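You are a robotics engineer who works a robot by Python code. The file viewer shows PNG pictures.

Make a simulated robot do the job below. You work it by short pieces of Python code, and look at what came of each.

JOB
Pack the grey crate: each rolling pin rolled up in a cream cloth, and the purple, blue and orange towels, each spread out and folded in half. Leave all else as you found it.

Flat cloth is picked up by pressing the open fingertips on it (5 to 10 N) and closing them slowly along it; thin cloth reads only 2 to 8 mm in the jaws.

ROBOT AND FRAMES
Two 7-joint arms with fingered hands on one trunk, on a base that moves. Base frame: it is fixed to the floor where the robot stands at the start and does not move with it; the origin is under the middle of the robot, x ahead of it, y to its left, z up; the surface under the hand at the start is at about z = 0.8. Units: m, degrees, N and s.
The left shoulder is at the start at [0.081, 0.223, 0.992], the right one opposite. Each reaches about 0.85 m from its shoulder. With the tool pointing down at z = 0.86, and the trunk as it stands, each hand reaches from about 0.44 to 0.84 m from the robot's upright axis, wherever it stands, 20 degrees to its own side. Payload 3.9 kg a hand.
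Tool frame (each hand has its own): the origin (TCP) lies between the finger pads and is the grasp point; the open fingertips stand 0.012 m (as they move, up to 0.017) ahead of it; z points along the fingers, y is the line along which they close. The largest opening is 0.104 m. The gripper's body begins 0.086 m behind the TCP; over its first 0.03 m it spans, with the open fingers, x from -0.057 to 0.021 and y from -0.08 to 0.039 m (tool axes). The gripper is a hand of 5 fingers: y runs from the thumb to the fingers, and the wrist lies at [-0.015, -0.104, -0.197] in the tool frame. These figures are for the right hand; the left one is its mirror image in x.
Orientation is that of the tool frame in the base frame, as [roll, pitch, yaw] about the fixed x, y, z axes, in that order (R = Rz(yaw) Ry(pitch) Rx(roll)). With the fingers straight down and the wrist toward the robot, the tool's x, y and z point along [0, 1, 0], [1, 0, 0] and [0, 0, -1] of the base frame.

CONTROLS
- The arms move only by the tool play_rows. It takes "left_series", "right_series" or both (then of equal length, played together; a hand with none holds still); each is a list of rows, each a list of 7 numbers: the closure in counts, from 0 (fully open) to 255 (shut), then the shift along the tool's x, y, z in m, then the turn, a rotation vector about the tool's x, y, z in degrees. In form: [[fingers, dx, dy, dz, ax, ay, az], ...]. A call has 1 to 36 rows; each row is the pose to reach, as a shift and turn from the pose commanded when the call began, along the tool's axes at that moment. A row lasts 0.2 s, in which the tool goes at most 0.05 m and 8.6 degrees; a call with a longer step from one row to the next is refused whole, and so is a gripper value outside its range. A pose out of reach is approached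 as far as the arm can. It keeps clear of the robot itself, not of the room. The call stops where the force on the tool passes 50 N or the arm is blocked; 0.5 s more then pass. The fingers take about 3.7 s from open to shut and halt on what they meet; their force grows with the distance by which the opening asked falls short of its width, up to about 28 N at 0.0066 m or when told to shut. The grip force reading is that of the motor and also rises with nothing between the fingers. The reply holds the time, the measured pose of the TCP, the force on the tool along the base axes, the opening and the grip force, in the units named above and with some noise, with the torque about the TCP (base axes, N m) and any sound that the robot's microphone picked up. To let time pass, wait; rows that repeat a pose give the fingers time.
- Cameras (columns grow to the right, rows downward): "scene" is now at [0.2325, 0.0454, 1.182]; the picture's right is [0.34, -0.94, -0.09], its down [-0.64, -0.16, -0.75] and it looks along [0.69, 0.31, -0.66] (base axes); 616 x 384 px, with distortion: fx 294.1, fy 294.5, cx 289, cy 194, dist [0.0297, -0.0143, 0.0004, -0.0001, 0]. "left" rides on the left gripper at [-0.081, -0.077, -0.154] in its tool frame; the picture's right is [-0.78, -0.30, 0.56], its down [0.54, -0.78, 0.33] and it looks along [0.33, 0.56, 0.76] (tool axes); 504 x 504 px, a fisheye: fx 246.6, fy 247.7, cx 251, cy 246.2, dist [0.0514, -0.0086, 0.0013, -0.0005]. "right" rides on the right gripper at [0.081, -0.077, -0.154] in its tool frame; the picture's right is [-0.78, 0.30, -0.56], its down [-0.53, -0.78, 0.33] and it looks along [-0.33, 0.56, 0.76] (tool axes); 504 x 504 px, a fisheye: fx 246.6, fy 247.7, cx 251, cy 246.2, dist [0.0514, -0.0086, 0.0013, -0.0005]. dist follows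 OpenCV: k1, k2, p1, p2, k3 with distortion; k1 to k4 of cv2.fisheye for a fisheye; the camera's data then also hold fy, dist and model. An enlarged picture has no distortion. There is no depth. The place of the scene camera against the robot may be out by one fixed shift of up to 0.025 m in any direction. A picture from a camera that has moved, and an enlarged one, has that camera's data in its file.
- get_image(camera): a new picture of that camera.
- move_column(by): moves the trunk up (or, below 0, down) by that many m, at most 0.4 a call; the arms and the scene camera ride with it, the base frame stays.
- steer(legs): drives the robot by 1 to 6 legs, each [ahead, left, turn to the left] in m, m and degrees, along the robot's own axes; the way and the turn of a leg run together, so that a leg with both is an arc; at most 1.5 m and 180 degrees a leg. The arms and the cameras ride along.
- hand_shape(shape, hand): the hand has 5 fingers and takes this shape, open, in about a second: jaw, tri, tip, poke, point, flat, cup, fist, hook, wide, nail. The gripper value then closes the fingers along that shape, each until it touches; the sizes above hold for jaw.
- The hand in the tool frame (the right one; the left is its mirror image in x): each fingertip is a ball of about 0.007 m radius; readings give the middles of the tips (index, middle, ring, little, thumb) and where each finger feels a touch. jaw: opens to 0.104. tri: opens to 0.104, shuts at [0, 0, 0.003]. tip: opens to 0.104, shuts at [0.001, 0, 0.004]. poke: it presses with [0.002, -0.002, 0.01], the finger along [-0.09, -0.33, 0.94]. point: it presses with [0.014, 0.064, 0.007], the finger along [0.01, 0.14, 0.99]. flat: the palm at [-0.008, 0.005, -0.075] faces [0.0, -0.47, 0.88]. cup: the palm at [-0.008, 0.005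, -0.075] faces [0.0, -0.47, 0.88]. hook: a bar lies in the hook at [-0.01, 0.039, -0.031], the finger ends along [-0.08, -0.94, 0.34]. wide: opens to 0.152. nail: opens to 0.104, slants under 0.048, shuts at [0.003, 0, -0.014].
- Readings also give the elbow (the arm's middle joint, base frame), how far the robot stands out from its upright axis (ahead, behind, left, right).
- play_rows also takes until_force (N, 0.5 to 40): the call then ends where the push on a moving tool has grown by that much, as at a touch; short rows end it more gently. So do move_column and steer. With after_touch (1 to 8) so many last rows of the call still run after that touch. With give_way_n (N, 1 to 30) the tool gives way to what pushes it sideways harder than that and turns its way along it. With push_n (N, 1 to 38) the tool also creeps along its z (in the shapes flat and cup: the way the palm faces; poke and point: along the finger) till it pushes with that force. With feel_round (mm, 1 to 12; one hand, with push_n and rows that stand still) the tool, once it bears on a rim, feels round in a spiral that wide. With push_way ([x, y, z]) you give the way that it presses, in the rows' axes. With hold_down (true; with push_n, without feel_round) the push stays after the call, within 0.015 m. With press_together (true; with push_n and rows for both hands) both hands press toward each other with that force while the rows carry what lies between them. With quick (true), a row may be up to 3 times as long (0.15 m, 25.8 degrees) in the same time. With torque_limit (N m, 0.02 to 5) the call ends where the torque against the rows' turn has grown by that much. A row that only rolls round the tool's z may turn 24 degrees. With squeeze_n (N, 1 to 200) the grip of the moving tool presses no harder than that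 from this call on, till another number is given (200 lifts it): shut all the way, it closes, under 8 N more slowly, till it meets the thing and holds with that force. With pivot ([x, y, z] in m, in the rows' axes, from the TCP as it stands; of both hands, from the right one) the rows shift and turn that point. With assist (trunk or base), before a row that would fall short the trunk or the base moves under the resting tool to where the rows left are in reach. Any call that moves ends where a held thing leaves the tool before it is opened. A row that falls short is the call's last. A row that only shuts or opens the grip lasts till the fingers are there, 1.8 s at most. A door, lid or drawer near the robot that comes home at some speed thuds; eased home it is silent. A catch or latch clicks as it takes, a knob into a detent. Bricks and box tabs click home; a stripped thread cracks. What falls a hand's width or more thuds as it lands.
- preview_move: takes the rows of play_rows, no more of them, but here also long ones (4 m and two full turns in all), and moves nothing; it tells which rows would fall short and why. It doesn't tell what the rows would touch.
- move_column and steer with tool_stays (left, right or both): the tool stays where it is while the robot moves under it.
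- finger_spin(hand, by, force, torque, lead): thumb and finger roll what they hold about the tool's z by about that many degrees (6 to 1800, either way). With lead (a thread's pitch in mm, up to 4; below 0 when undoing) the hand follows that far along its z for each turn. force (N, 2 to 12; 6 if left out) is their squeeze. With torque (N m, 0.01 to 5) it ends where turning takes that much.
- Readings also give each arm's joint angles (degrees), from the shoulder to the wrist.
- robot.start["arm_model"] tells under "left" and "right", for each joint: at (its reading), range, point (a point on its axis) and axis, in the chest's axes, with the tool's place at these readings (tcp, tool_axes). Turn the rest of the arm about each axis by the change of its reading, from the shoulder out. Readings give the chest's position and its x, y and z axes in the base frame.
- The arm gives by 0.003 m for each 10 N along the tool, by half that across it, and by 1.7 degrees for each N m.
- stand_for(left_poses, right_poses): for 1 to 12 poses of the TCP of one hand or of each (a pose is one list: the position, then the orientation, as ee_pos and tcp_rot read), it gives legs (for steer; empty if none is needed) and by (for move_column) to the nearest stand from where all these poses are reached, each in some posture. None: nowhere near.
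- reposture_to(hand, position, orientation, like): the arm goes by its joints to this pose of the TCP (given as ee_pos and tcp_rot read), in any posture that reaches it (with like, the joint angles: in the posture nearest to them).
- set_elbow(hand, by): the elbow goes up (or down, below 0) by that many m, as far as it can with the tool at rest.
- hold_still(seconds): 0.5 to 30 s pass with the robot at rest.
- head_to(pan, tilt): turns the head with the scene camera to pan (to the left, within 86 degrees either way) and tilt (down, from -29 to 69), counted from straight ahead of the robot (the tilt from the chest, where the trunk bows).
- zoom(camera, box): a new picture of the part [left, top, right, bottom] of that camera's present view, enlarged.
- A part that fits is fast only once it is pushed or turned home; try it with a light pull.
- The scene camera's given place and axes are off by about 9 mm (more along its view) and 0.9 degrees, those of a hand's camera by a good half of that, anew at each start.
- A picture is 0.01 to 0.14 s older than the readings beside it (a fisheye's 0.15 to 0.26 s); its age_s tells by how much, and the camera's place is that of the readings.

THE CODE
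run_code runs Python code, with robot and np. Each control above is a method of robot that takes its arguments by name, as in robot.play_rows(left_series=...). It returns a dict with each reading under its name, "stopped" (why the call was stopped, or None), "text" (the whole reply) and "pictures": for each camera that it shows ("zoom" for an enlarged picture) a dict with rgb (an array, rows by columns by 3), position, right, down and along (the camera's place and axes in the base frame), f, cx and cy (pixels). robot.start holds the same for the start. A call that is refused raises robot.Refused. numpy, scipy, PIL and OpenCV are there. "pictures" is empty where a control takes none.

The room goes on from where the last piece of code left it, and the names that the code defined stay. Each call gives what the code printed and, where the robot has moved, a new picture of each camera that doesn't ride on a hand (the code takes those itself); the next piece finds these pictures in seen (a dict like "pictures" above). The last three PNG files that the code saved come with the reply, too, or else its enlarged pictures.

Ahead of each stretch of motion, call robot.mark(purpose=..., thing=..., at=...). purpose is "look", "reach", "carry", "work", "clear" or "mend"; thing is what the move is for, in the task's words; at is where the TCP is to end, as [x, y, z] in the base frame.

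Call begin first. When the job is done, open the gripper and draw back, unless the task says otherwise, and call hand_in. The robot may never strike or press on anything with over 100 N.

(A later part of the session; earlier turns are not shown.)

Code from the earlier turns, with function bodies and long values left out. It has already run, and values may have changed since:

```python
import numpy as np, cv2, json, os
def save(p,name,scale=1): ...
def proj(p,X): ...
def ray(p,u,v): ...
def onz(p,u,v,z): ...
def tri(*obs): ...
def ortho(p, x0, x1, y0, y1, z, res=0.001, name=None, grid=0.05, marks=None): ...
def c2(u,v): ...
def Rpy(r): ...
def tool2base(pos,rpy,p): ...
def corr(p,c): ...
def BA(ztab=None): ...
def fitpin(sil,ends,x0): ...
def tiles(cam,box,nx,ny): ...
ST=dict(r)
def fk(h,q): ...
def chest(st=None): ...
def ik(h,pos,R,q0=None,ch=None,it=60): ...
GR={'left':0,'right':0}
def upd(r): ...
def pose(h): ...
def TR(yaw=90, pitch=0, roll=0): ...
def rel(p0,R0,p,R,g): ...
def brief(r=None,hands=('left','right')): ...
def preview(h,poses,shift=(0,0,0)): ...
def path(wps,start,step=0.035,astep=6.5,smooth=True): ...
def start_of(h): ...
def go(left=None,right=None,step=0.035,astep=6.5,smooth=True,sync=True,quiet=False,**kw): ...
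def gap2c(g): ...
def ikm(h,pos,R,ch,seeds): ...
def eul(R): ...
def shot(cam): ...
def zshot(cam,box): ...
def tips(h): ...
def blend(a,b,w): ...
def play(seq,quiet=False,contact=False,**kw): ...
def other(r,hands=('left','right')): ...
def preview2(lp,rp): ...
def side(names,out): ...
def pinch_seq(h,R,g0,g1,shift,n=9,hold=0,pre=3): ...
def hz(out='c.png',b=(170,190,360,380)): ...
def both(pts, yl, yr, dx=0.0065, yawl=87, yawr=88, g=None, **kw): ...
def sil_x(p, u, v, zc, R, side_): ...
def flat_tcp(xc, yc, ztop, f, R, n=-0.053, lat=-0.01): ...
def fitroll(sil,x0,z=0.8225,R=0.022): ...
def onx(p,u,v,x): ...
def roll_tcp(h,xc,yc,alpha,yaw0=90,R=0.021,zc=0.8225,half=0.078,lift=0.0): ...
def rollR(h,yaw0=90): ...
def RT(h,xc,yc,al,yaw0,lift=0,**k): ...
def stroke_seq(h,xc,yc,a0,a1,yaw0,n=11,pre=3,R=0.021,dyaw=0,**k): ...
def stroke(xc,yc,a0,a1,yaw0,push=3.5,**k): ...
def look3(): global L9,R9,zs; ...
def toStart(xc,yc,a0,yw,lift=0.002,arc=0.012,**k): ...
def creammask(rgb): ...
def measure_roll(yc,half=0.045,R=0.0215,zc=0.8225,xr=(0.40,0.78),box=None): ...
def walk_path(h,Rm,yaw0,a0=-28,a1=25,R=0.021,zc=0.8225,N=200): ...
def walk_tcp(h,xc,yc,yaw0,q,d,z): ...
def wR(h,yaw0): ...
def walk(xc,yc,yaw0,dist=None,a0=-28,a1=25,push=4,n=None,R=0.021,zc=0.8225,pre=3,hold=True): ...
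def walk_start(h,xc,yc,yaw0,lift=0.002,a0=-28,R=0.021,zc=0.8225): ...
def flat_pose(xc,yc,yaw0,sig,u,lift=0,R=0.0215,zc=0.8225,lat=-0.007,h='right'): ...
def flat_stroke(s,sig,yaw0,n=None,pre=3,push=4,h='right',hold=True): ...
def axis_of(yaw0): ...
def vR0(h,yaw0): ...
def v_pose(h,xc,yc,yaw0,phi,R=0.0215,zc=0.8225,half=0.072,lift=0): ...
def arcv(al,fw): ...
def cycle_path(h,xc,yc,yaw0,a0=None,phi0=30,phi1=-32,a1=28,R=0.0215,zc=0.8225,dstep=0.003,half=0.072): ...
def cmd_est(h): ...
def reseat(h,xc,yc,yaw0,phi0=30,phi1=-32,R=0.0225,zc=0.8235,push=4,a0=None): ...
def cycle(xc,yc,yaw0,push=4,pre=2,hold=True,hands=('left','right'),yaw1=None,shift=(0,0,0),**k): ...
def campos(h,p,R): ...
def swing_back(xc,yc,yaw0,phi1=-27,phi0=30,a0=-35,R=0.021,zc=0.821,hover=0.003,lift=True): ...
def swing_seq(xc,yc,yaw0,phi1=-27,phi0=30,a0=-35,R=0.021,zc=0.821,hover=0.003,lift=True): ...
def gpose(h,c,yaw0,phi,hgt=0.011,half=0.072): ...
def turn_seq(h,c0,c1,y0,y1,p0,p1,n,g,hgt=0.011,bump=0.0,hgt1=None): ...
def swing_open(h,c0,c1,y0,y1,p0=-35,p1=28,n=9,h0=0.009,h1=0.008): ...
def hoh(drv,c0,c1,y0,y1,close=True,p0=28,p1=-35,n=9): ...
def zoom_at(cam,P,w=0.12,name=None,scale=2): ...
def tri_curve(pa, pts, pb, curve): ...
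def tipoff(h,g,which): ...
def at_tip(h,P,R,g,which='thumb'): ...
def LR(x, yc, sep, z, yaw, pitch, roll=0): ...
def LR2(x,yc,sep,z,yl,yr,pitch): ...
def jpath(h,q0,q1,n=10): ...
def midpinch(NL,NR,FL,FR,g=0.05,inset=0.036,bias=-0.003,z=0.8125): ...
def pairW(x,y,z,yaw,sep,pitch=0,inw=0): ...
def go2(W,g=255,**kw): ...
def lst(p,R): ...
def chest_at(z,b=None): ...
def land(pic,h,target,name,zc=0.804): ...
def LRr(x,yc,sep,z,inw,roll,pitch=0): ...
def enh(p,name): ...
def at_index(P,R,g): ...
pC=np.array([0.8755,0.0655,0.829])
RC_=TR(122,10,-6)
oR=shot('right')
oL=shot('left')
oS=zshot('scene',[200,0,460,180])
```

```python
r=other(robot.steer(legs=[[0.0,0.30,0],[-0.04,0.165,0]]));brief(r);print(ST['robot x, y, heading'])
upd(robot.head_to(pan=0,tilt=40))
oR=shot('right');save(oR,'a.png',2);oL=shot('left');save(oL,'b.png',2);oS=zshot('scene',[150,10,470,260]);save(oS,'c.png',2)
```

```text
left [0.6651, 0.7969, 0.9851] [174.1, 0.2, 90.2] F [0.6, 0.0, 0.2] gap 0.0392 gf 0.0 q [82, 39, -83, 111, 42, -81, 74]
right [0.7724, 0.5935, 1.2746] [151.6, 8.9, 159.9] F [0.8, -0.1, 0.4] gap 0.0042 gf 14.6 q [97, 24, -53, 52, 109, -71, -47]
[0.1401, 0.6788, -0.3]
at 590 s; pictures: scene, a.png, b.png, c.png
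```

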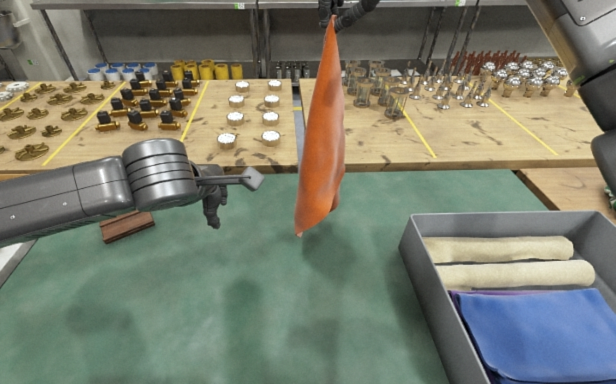

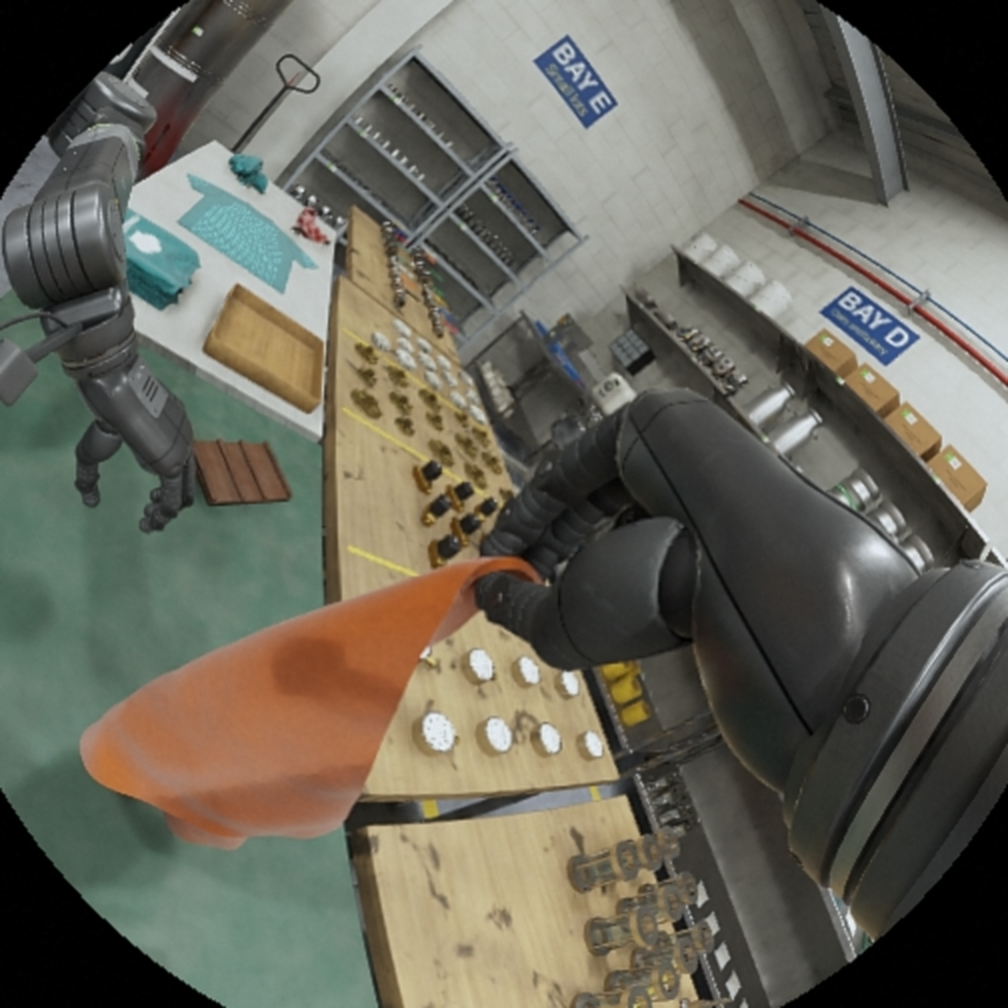

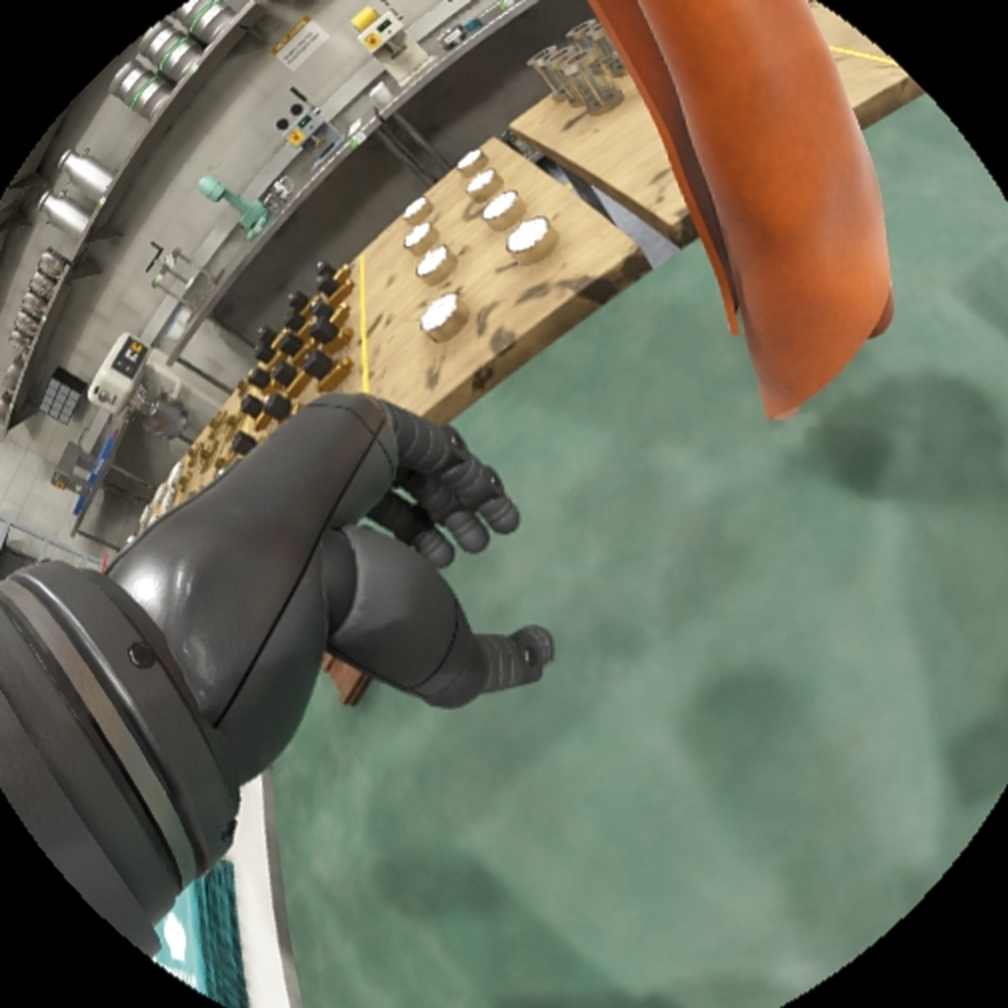

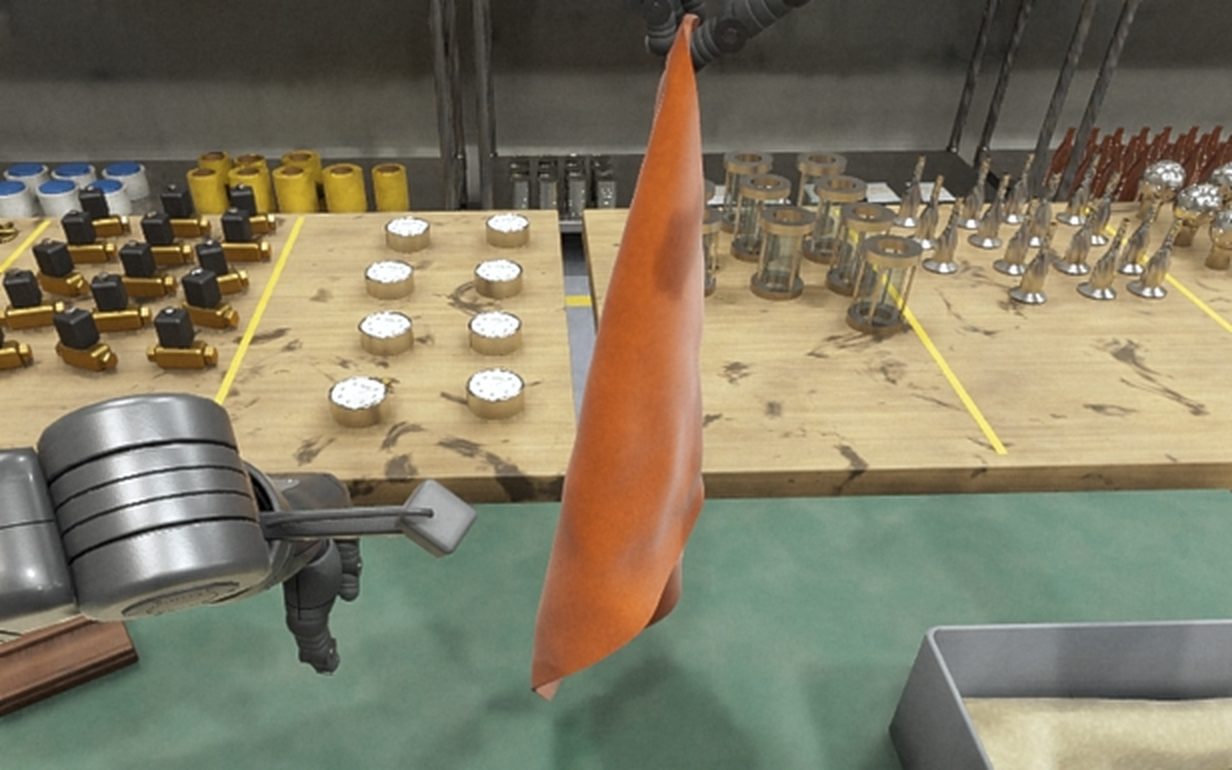

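```python
oR=zshot('right',[20,260,280,480]);save(oR,'a.png',2);oL=zshot('left',[270,0,490,220]);save(oL,'b.png',2);oS=zshot('scene',[240,130,420,250]);save(oS,'c.png',2)
```

```text
at 595 s; pictures: a.png, b.png, c.png
```

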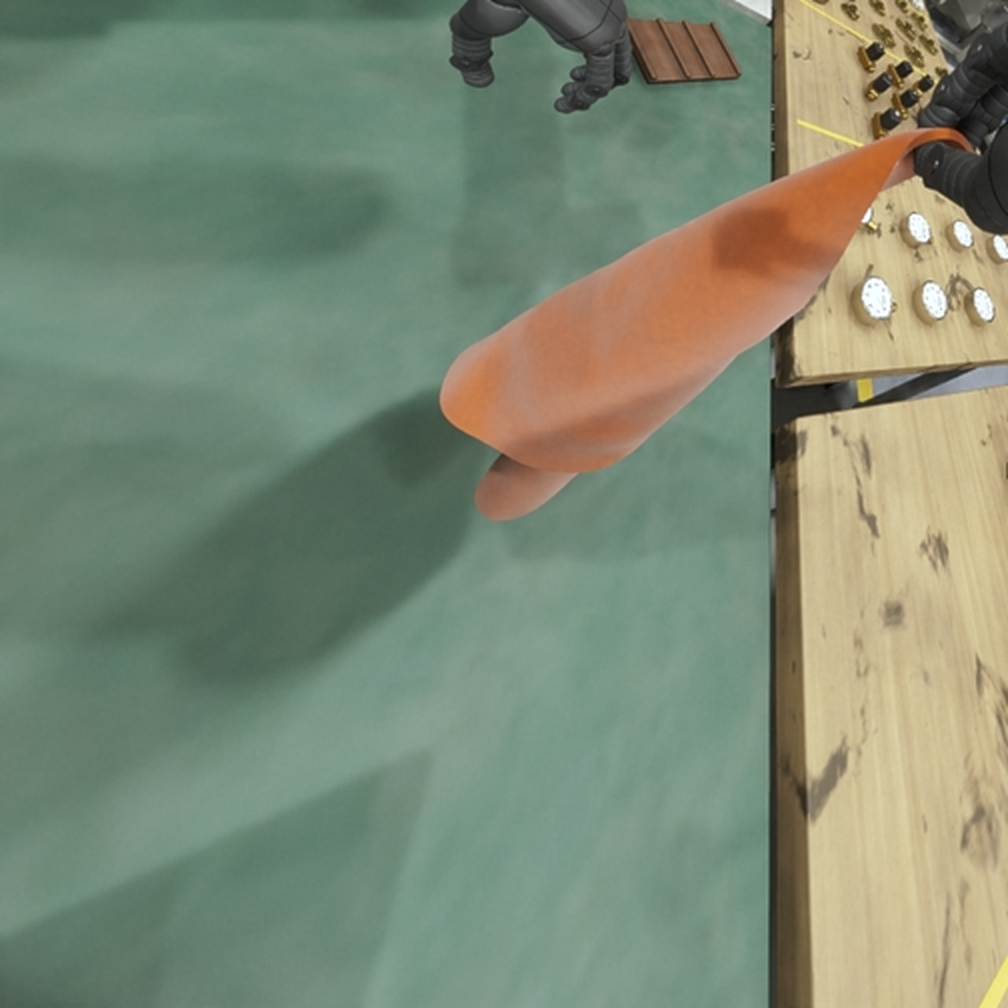

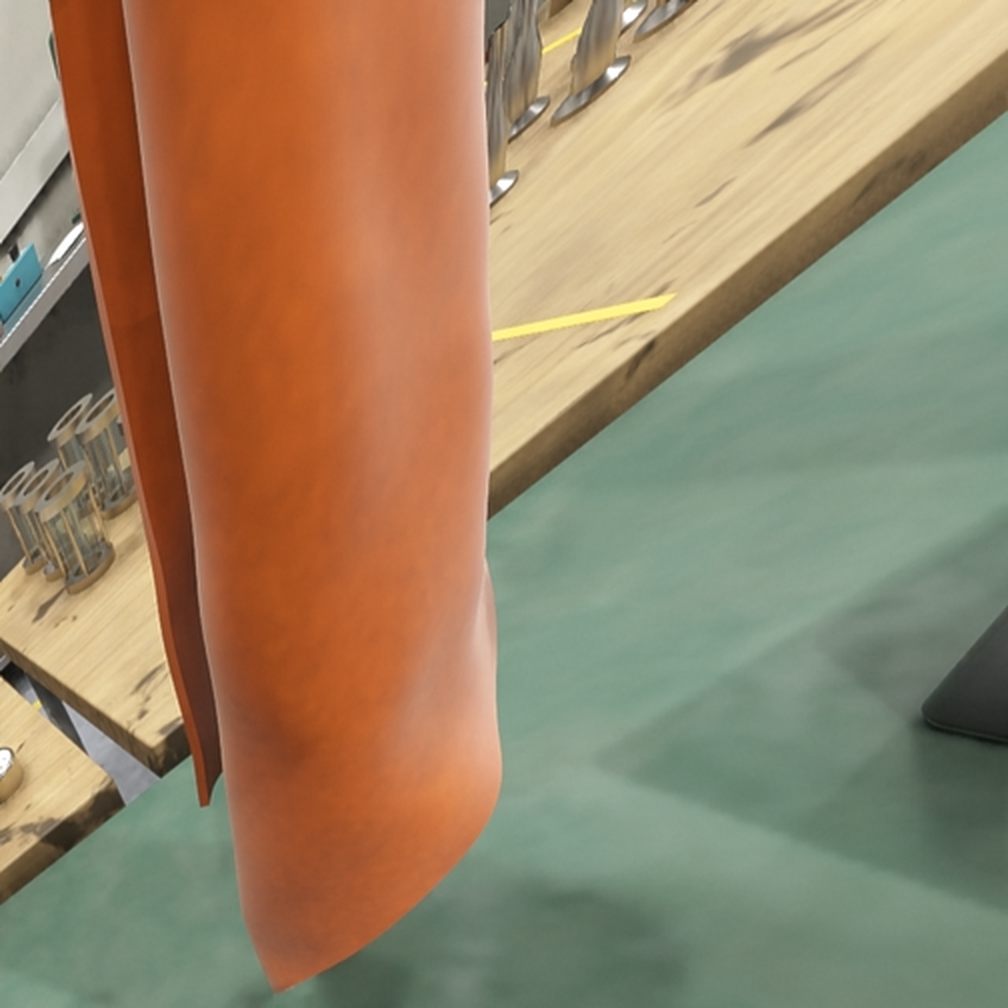

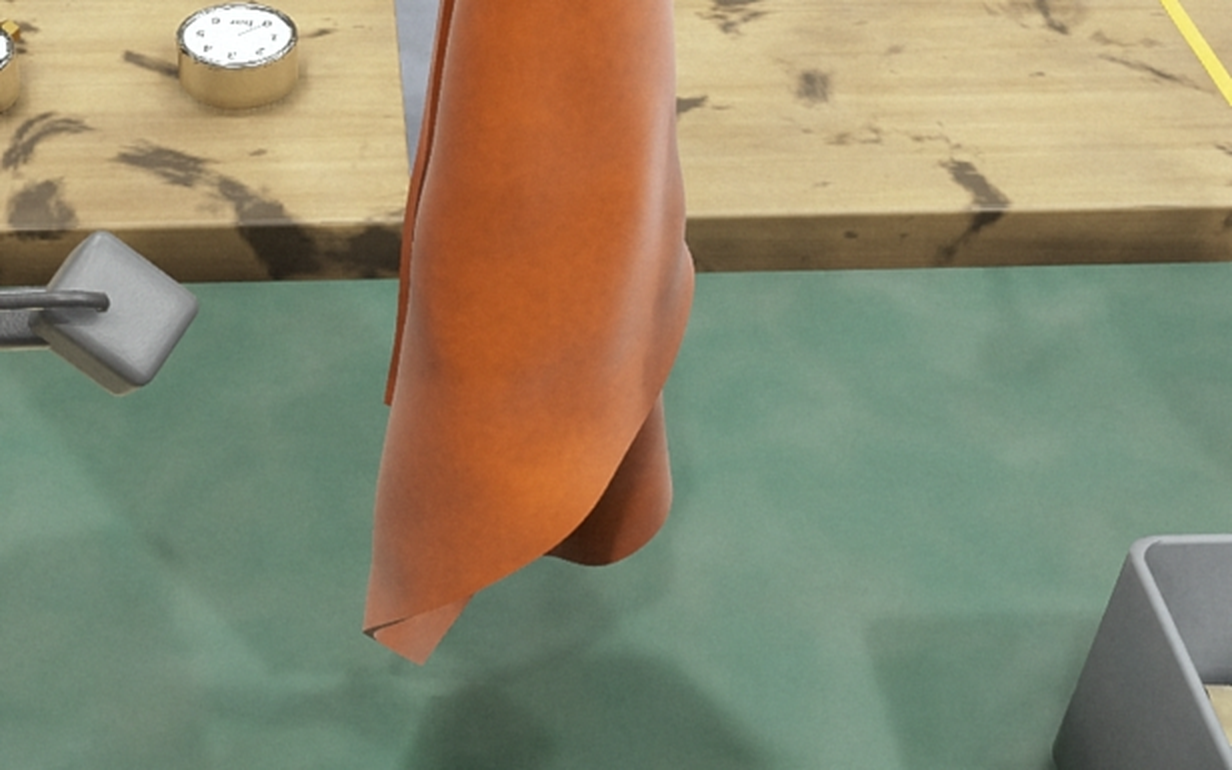

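```python
P2=tri((oL,*c2(205,806)),(oS,*c2(388,405)));print(P2,np.linalg.norm(P2[0]-pose('right')[0]))
P3=tri((oL,*c2(277,993)),(oS,*c2(365,630)));print(P3,np.linalg.norm(P3[0]-pose('right')[0]))
print(tri_curve(oS,[(440,20),(420,180),(400,300)],oL,[(50,0),(110,350),(165,650),(205,806)]).round(3))
import time
for i in range(3):
    s_=zshot('scene',[240,130,420,250]);save(s_,'s%d.png'%i,1);time.sleep(0.4)
```

```text
(array([0.7657, 0.6488, 0.95  ]), [0.0081, 0.0081]) 0.329441557791363
(array([0.7184, 0.6596, 0.8717]), [0.0028, 0.0028]) 0.41192647402176025
[[0.791 0.633 1.078]
 [0.797 0.637 1.013]
 [0.783 0.644 0.972]]
at 599 s; pictures: s0.png, s1.png, s2.png
```

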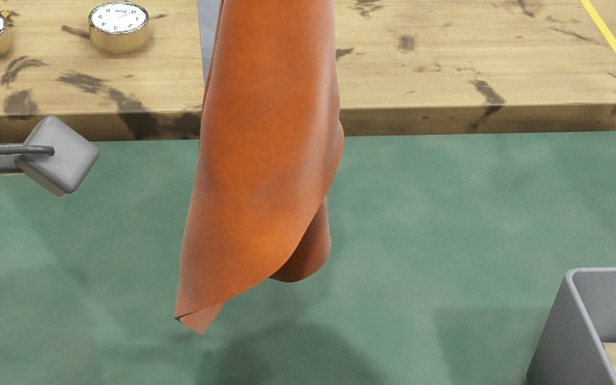

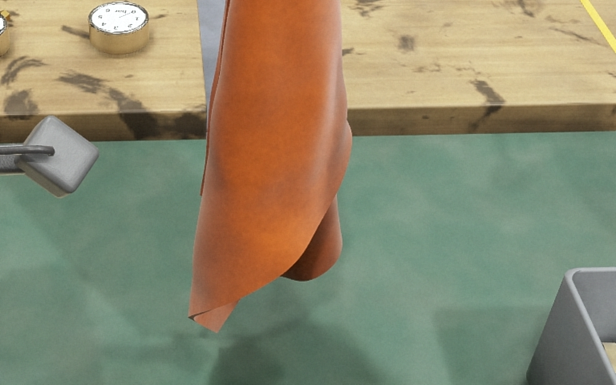

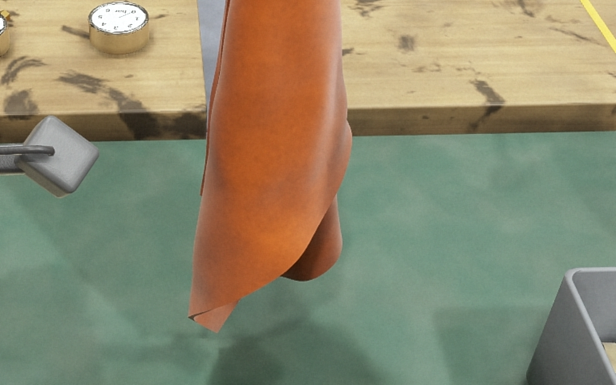

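```python
def HS(az,dip=0):
    # left hand 'handshake': fingers point along azimuth az, dipped by dip; index up
    a=np.radians(az);d=np.radians(dip);z=np.array([np.cos(a)*np.cos(d),np.sin(a)*np.cos(d),-np.sin(d)]);y=np.array([-np.sin(a),np.cos(a),0]);return np.stack([np.cross(y,z),y,z],1)
print(HS(-60).round(2))
for yw,pt,ro in ((200,20,-10),(215,15,0),(230,10,0),(200,35,0)):
    print(yw,preview('right',[(np.array([0.68,0.58,1.275]),TR((yw+160)/2,pt,ro)),(np.array([0.58,0.58,1.27]),TR(yw,pt,ro))]).split('right fingertips')[0])
for az,dip in ((-50,20),(-70,20),(-70,35),(-90,30)):
    R=HS(az,dip);print(az,dip,preview('left',[(np.array([0.63,0.80,1.0]),blend(pose('left')[1],R,0.5)),(np.array([0.60,0.78,1.0]),R),(np.array([0.62,0.62,0.99]),R)]).split('left fingertips')[0],campos('left',np.array([0.60,0.78,1.0]),R).round(2))
```

```text
[[ 0.    0.87  0.5 ]
 [ 0.    0.5  -0.87]
 [-1.    0.   -0.  ]]
200 every row is in reach

215 every row is in reach

230 right hand would fall short: row 2 (row 2: joint 5, 6 at its end (1 is at the shoulder); short by 0.005 m and 2.0 degrees; another posture of the arm reaches the last pose; with assist the robot looks for a place from which the rows are in reach)

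200 every row is in reach

-50 20 every row is in reach
 [0.47 0.82 1.13]
-70 20 every row is in reach
 [0.49 0.86 1.13]
-70 35 every row is in reach
 [0.5  0.83 1.15]
-90 30 every row is in reach
 [0.52 0.87 1.15]
at 599 s; pictures: scene
```

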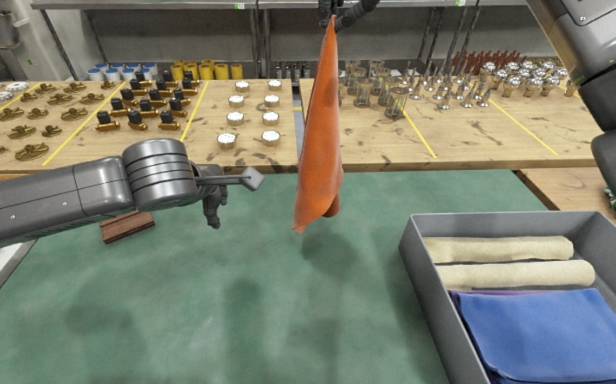

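```python
robot.mark(purpose='reach',thing='orange towel',at=[0.62,0.64,0.97])
RHs=HS(-75,20);cL=gap2c(0.04)
r=go(left=[((0.66,0.815,0.99),blend(pose('left')[1],RHs,0.5),cL,8),((0.635,0.80,0.98),RHs,cL,8),((0.635,0.80,0.98),RHs,cL,4)],
     right=[((0.68,0.585,1.275),TR(187,22,-5),255,8),((0.58,0.58,1.262),TR(212,18,0),255,8),((0.578,0.58,1.228),TR(212,18,0),255,4)])
oR=shot('right');save(oR,'a.png',2);oL=shot('left');save(oL,'b.png',2);oS=zshot('scene',[170,60,470,300]);save(oS,'c.png',2)
```

```text
> left joints allow a turn about the tool's z of: [360.0, -170.0]
  > right joints allow a turn about the tool's z of: [230.0, -20.0]
left [0.6351, 0.7993, 0.9804] [-180.0, 69.9, 105.1] F [0.7, 0.6, 0.6] gap 0.0392 gf 0.1 q [35, 58, -53, 117, 20, -20, 120]
right [0.5774, 0.5801, 1.2279] [162.1, -0.4, -148.1] F [0.2, -0.2, -0.4] gap 0.0042 gf 13.2 q [91, 25, -48, 66, 130, -109, -57]
at 605 s; pictures: scene, a.png, b.png, c.png
```

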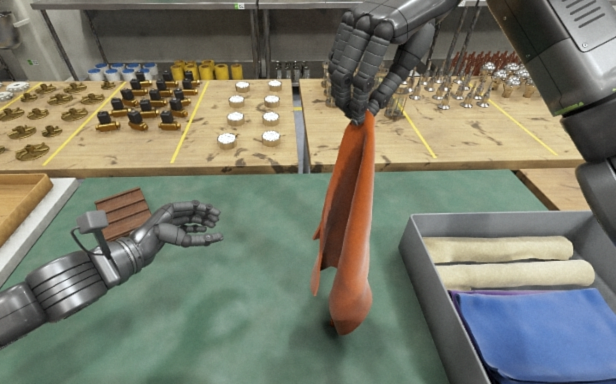

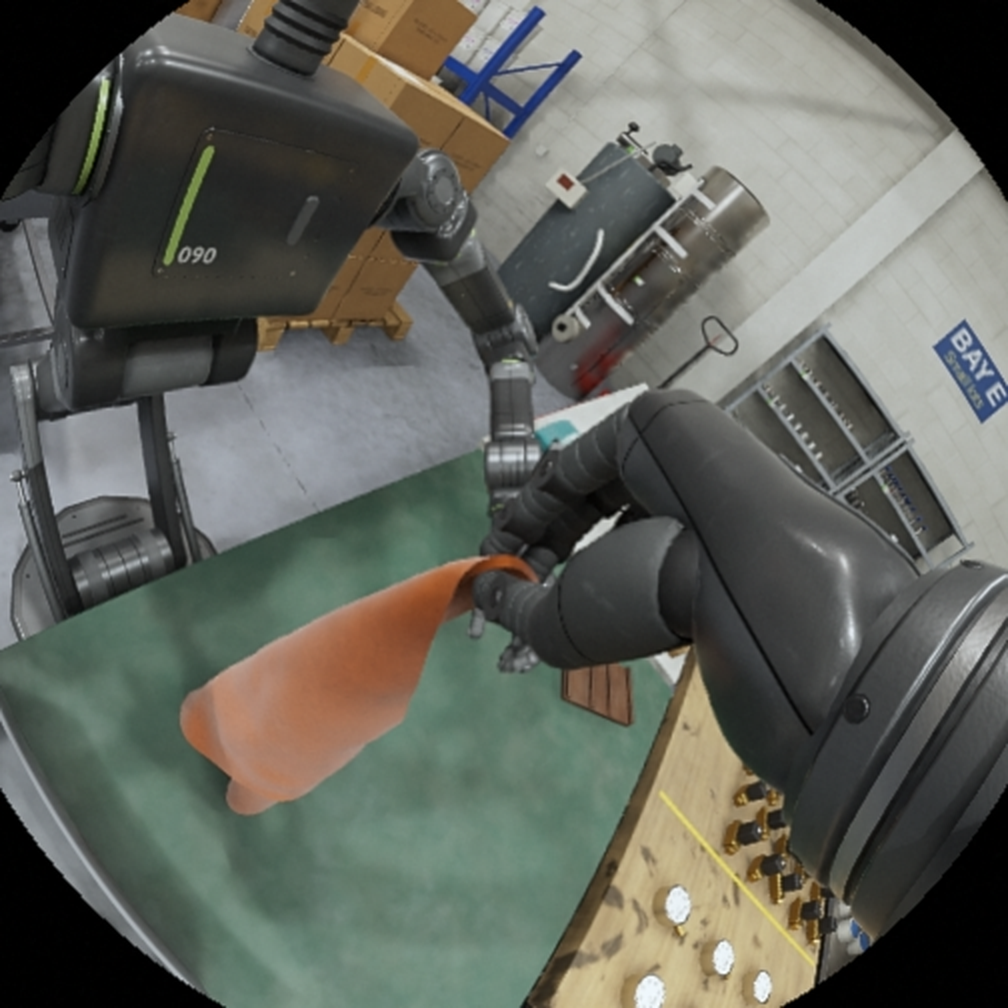

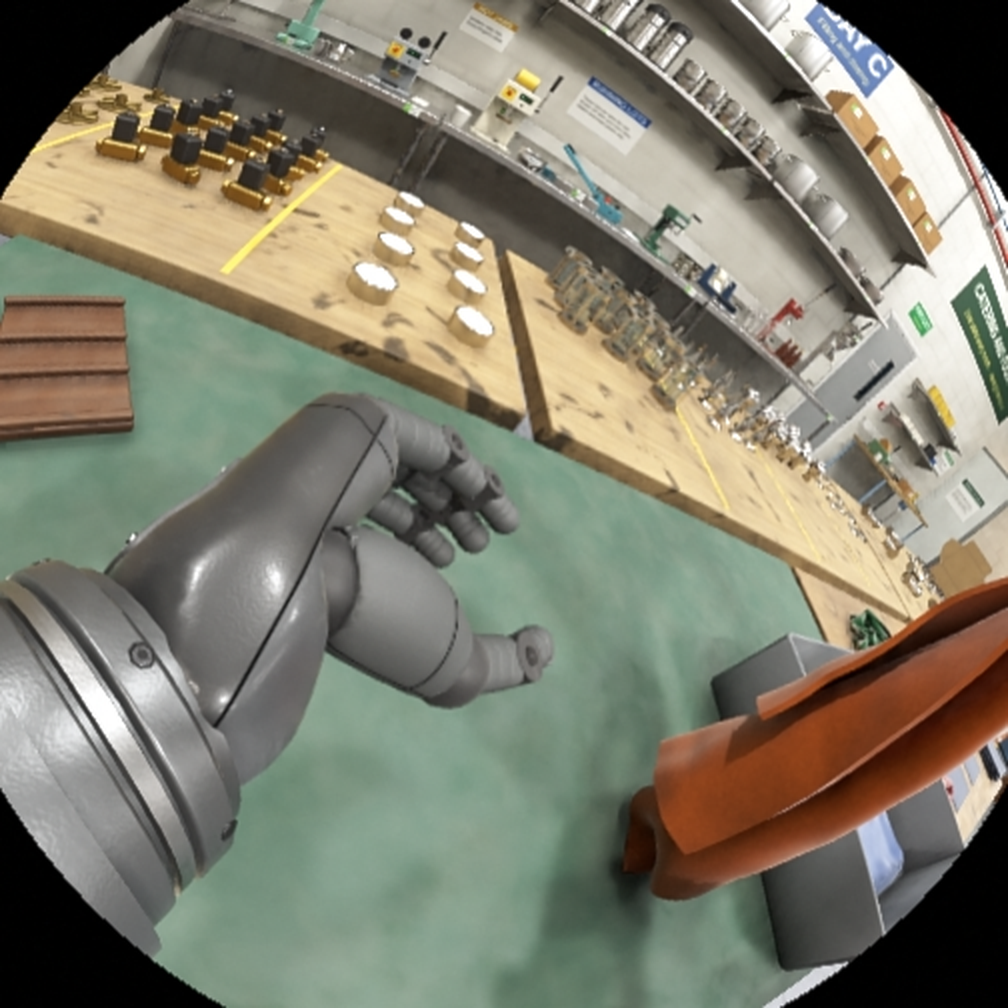

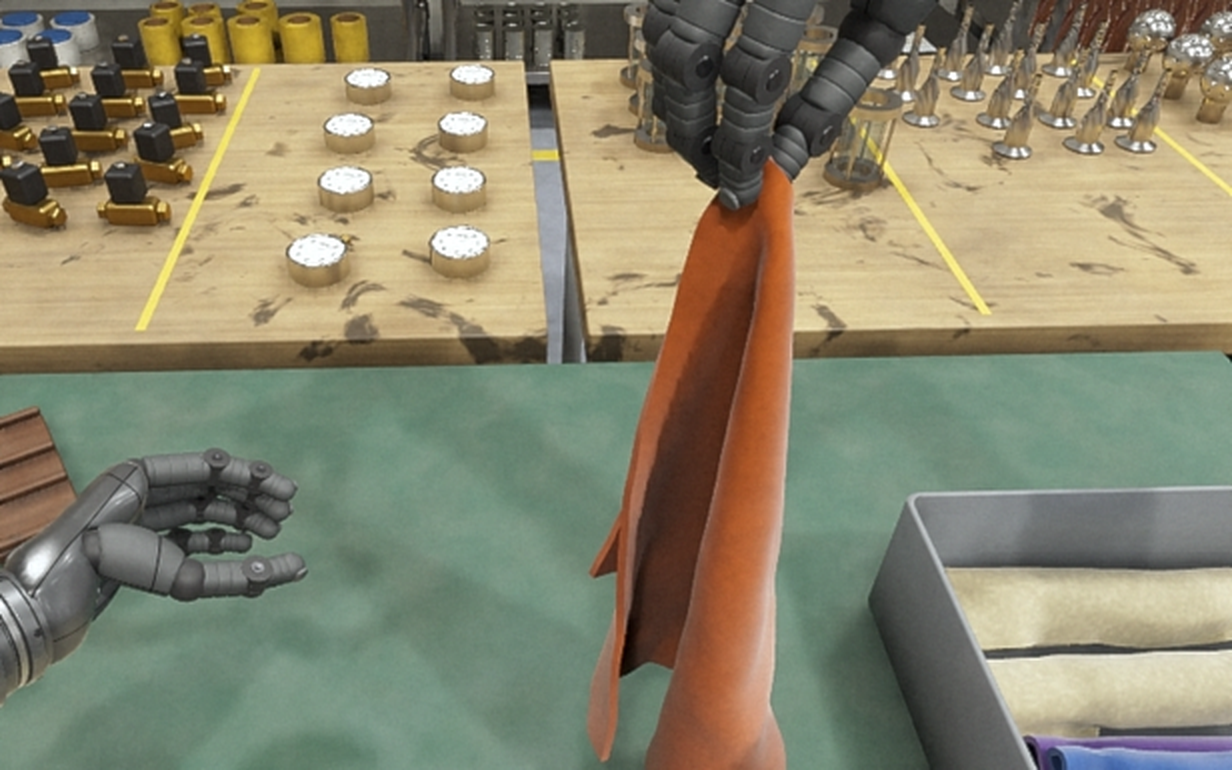

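```python
oL=zshot('left',[330,290,470,430]);save(oL,'b.png',2);oS=zshot('scene',[270,190,380,270]);save(oS,'c.png',2);oR=zshot('right',[120,300,260,440]);save(oR,'a.png',2)
```

```text
at 607 s; pictures: b.png, c.png, a.png
```

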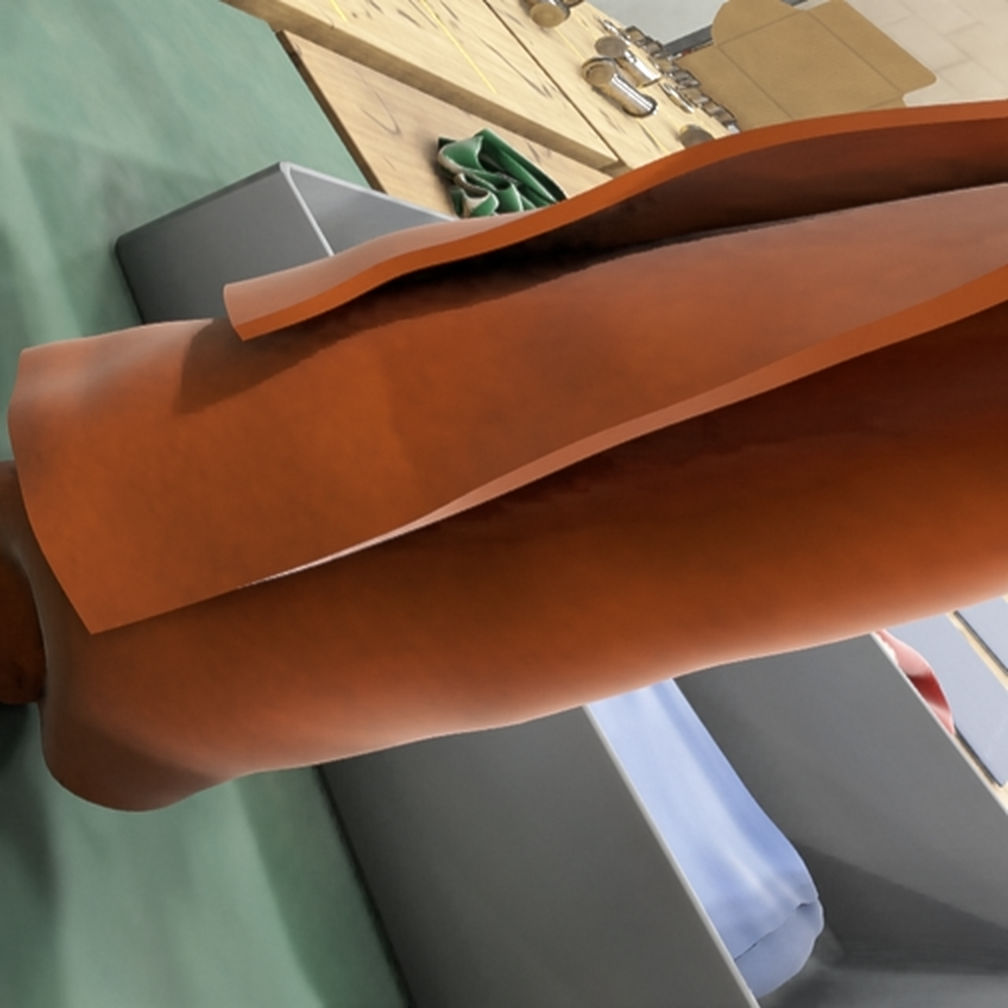

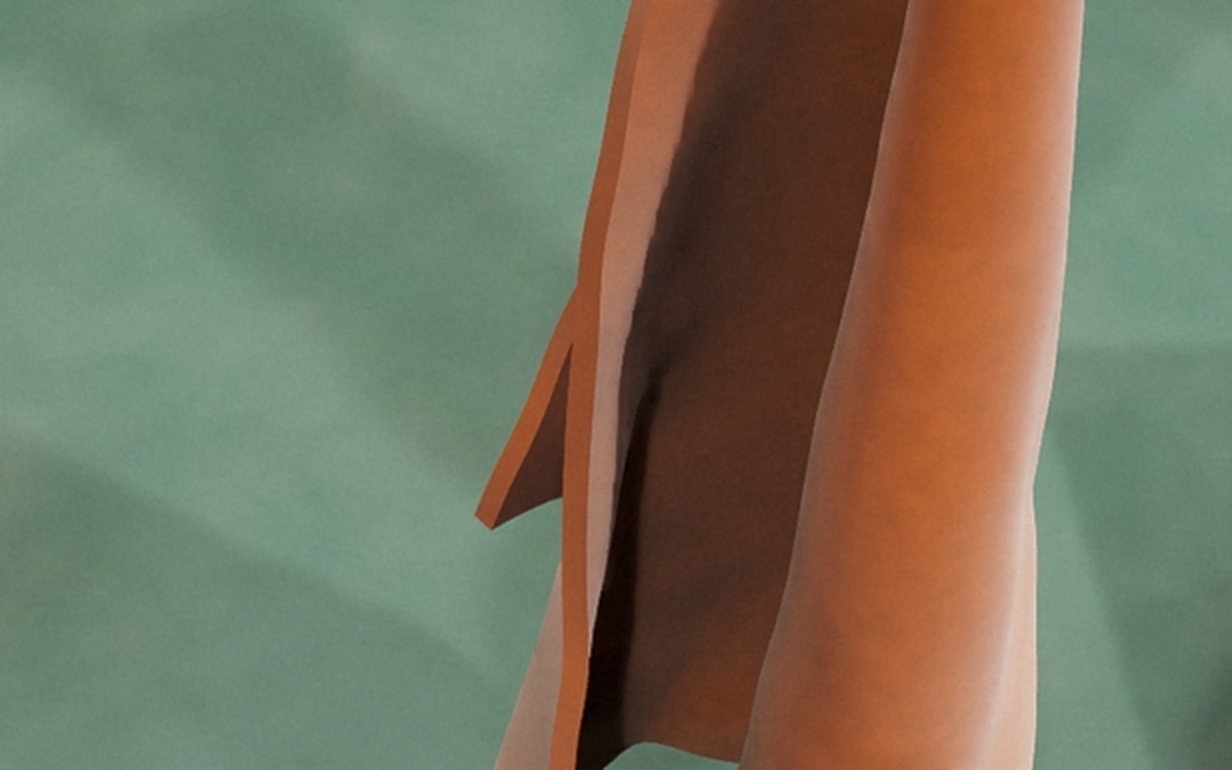

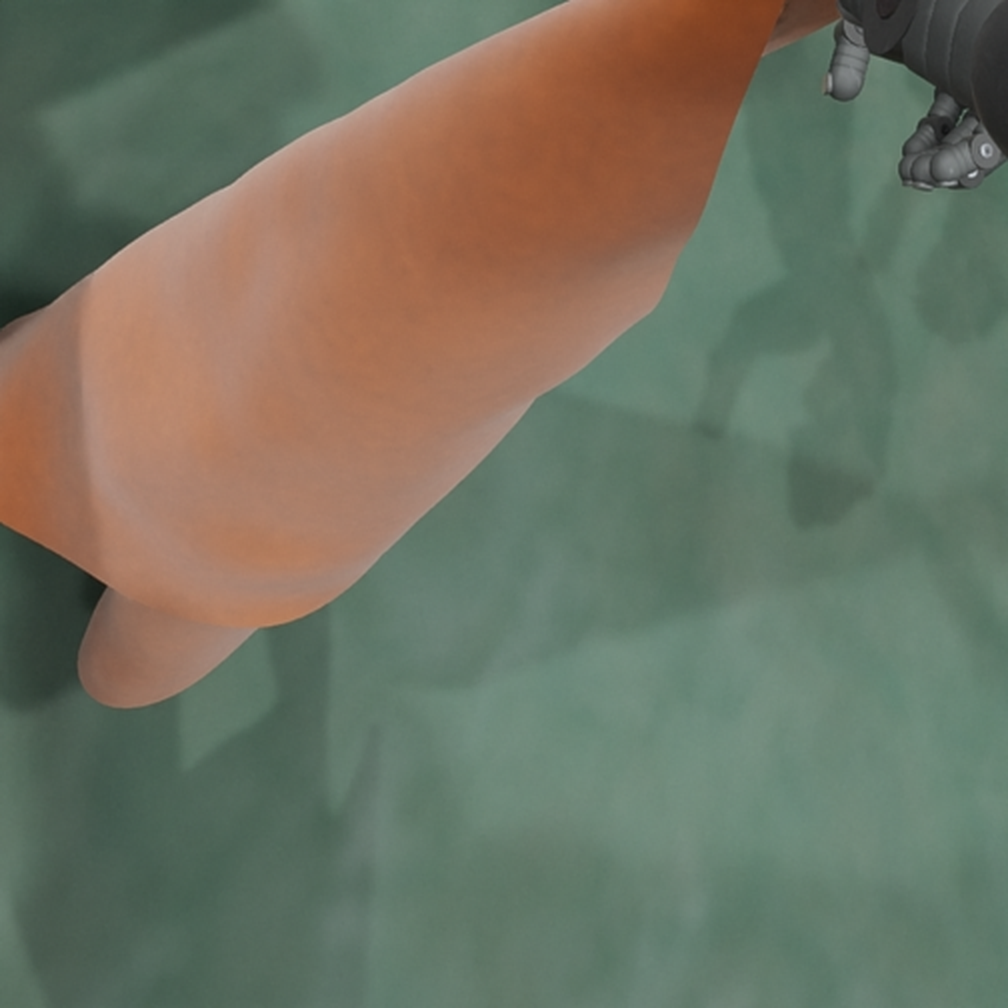

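```python
print(tri((oL,*c2(243,339)),(oS,*c2(484,522))))
save(oL,'a.png',2); save(oS,'b.png',2)
```

```text
(array([0.5959, 0.6247, 0.9699]), [0.0005, 0.0005])
at 607 s; pictures: a.png, b.png
```

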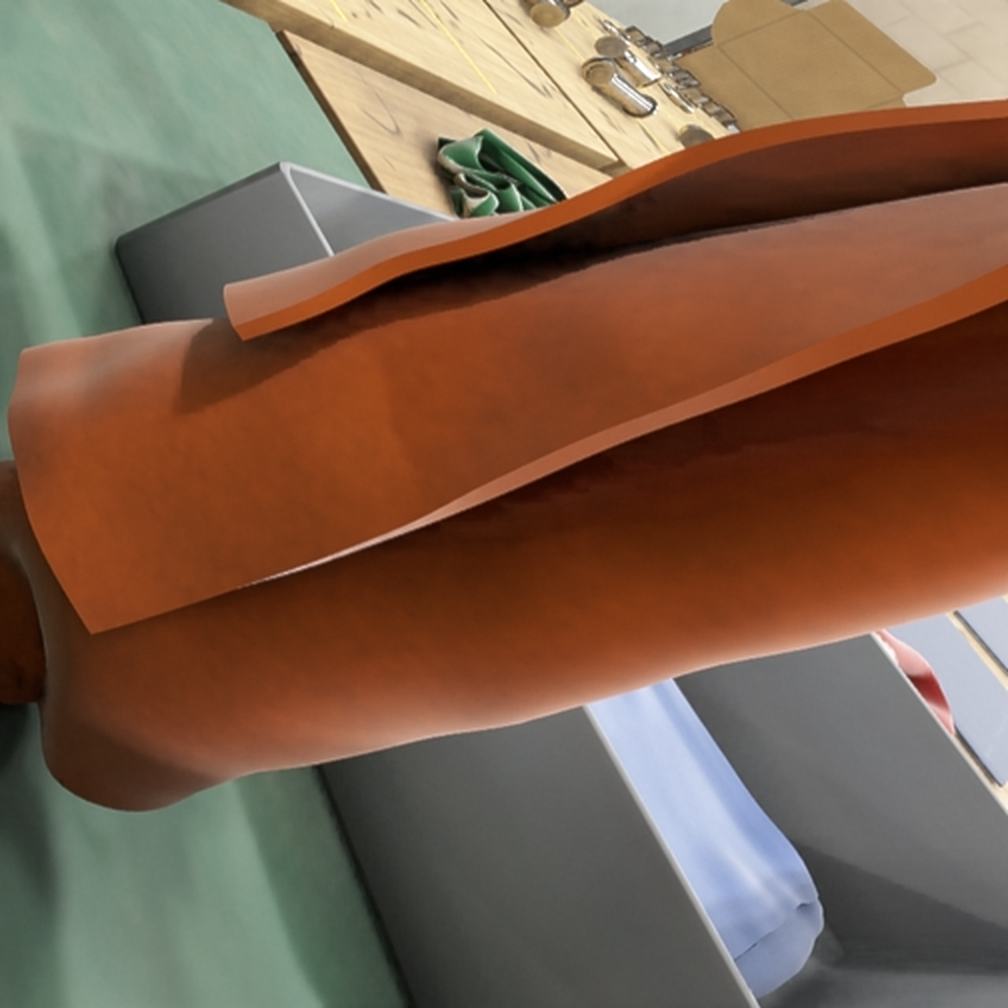

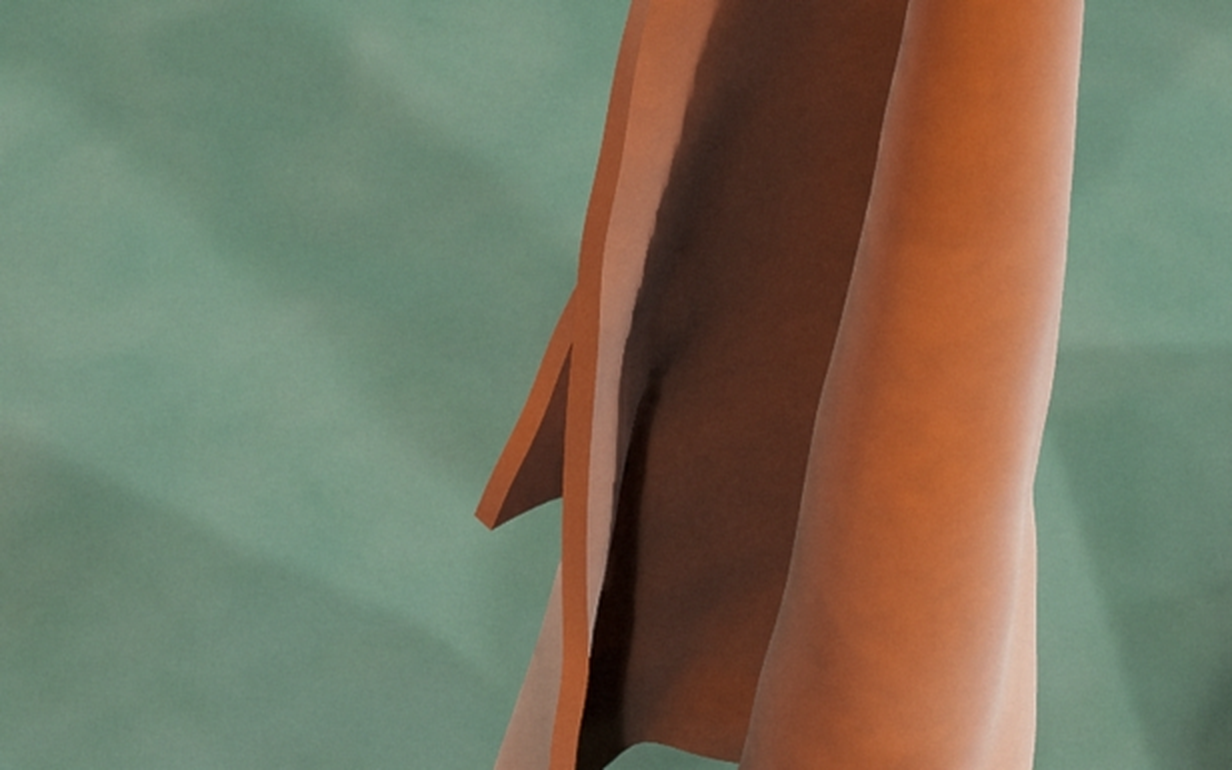

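```python
print('edge AB');print(tri_curve(oS,[(484,522),(510,455),(540,385),(577,290)],oL,[(236,332),(300,305),(400,265),(560,215),(760,135),(1000,108)]))
print('lower edge');print(tri_curve(oS,[(492,528),(520,513),(560,497)],oL,[(243,339),(232,315),(225,288),(300,265),(380,232)]))
print('edge A2');print(tri_curve(oS,[(640,10),(615,130),(592,280),(578,450),(575,650),(565,760)],oL,[(92,633),(250,582),(450,505),(650,420),(830,350),(1000,278)]))
print(oL['position'],oS['position'])
ZB=[200,20,440,360]
s0=shot('scene');save(s0,'s.png',2);L9=shot('left');R9=shot('right');save(L9,'l.png',2);save(R9,'r.png',2)
print(pose('left'),pose('right'))
```

```text
edge AB
[[0.5977 0.6244 0.9684]
 [0.5996 0.6204 0.9851]
 [0.6015 0.6158 1.0019]
 [0.6026 0.6108 1.025 ]]
lower edge
[[0.5959 0.6231 0.9688]
 [0.6015 0.6173 0.9659]
 [0.6081 0.6091 0.9622]]
edge A2
[[0.5756 0.6092 1.1036]
 [0.5696 0.6134 1.0951]
 [0.565  0.6153 1.0679]
 [0.5602 0.6155 1.0338]
 [0.5534 0.6136 0.9906]
 [0.5497 0.6138 0.9637]]
[0.5310605  0.89312651 1.10652249] [0.27209203 0.66855576 1.38319188]
(array([0.6351, 0.7993, 0.9804]), array([[-8.95248999e-02,  9.65472631e-01,  2.44638287e-01],
       [ 3.31794029e-01,  2.60504509e-01, -9.06669798e-01],
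       [-9.39094252e-01, -5.55111512e-17, -3.43659695e-01]])) (array([0.5774, 0.5801, 1.2279]), array([[-0.848951  , -0.50103729, -0.16805902],
       [-0.52842546,  0.8090106 ,  0.25742648],
       [ 0.00698126,  0.30734913, -0.95157121]]))
at 607 s; pictures: s.png, l.png, r.png
```

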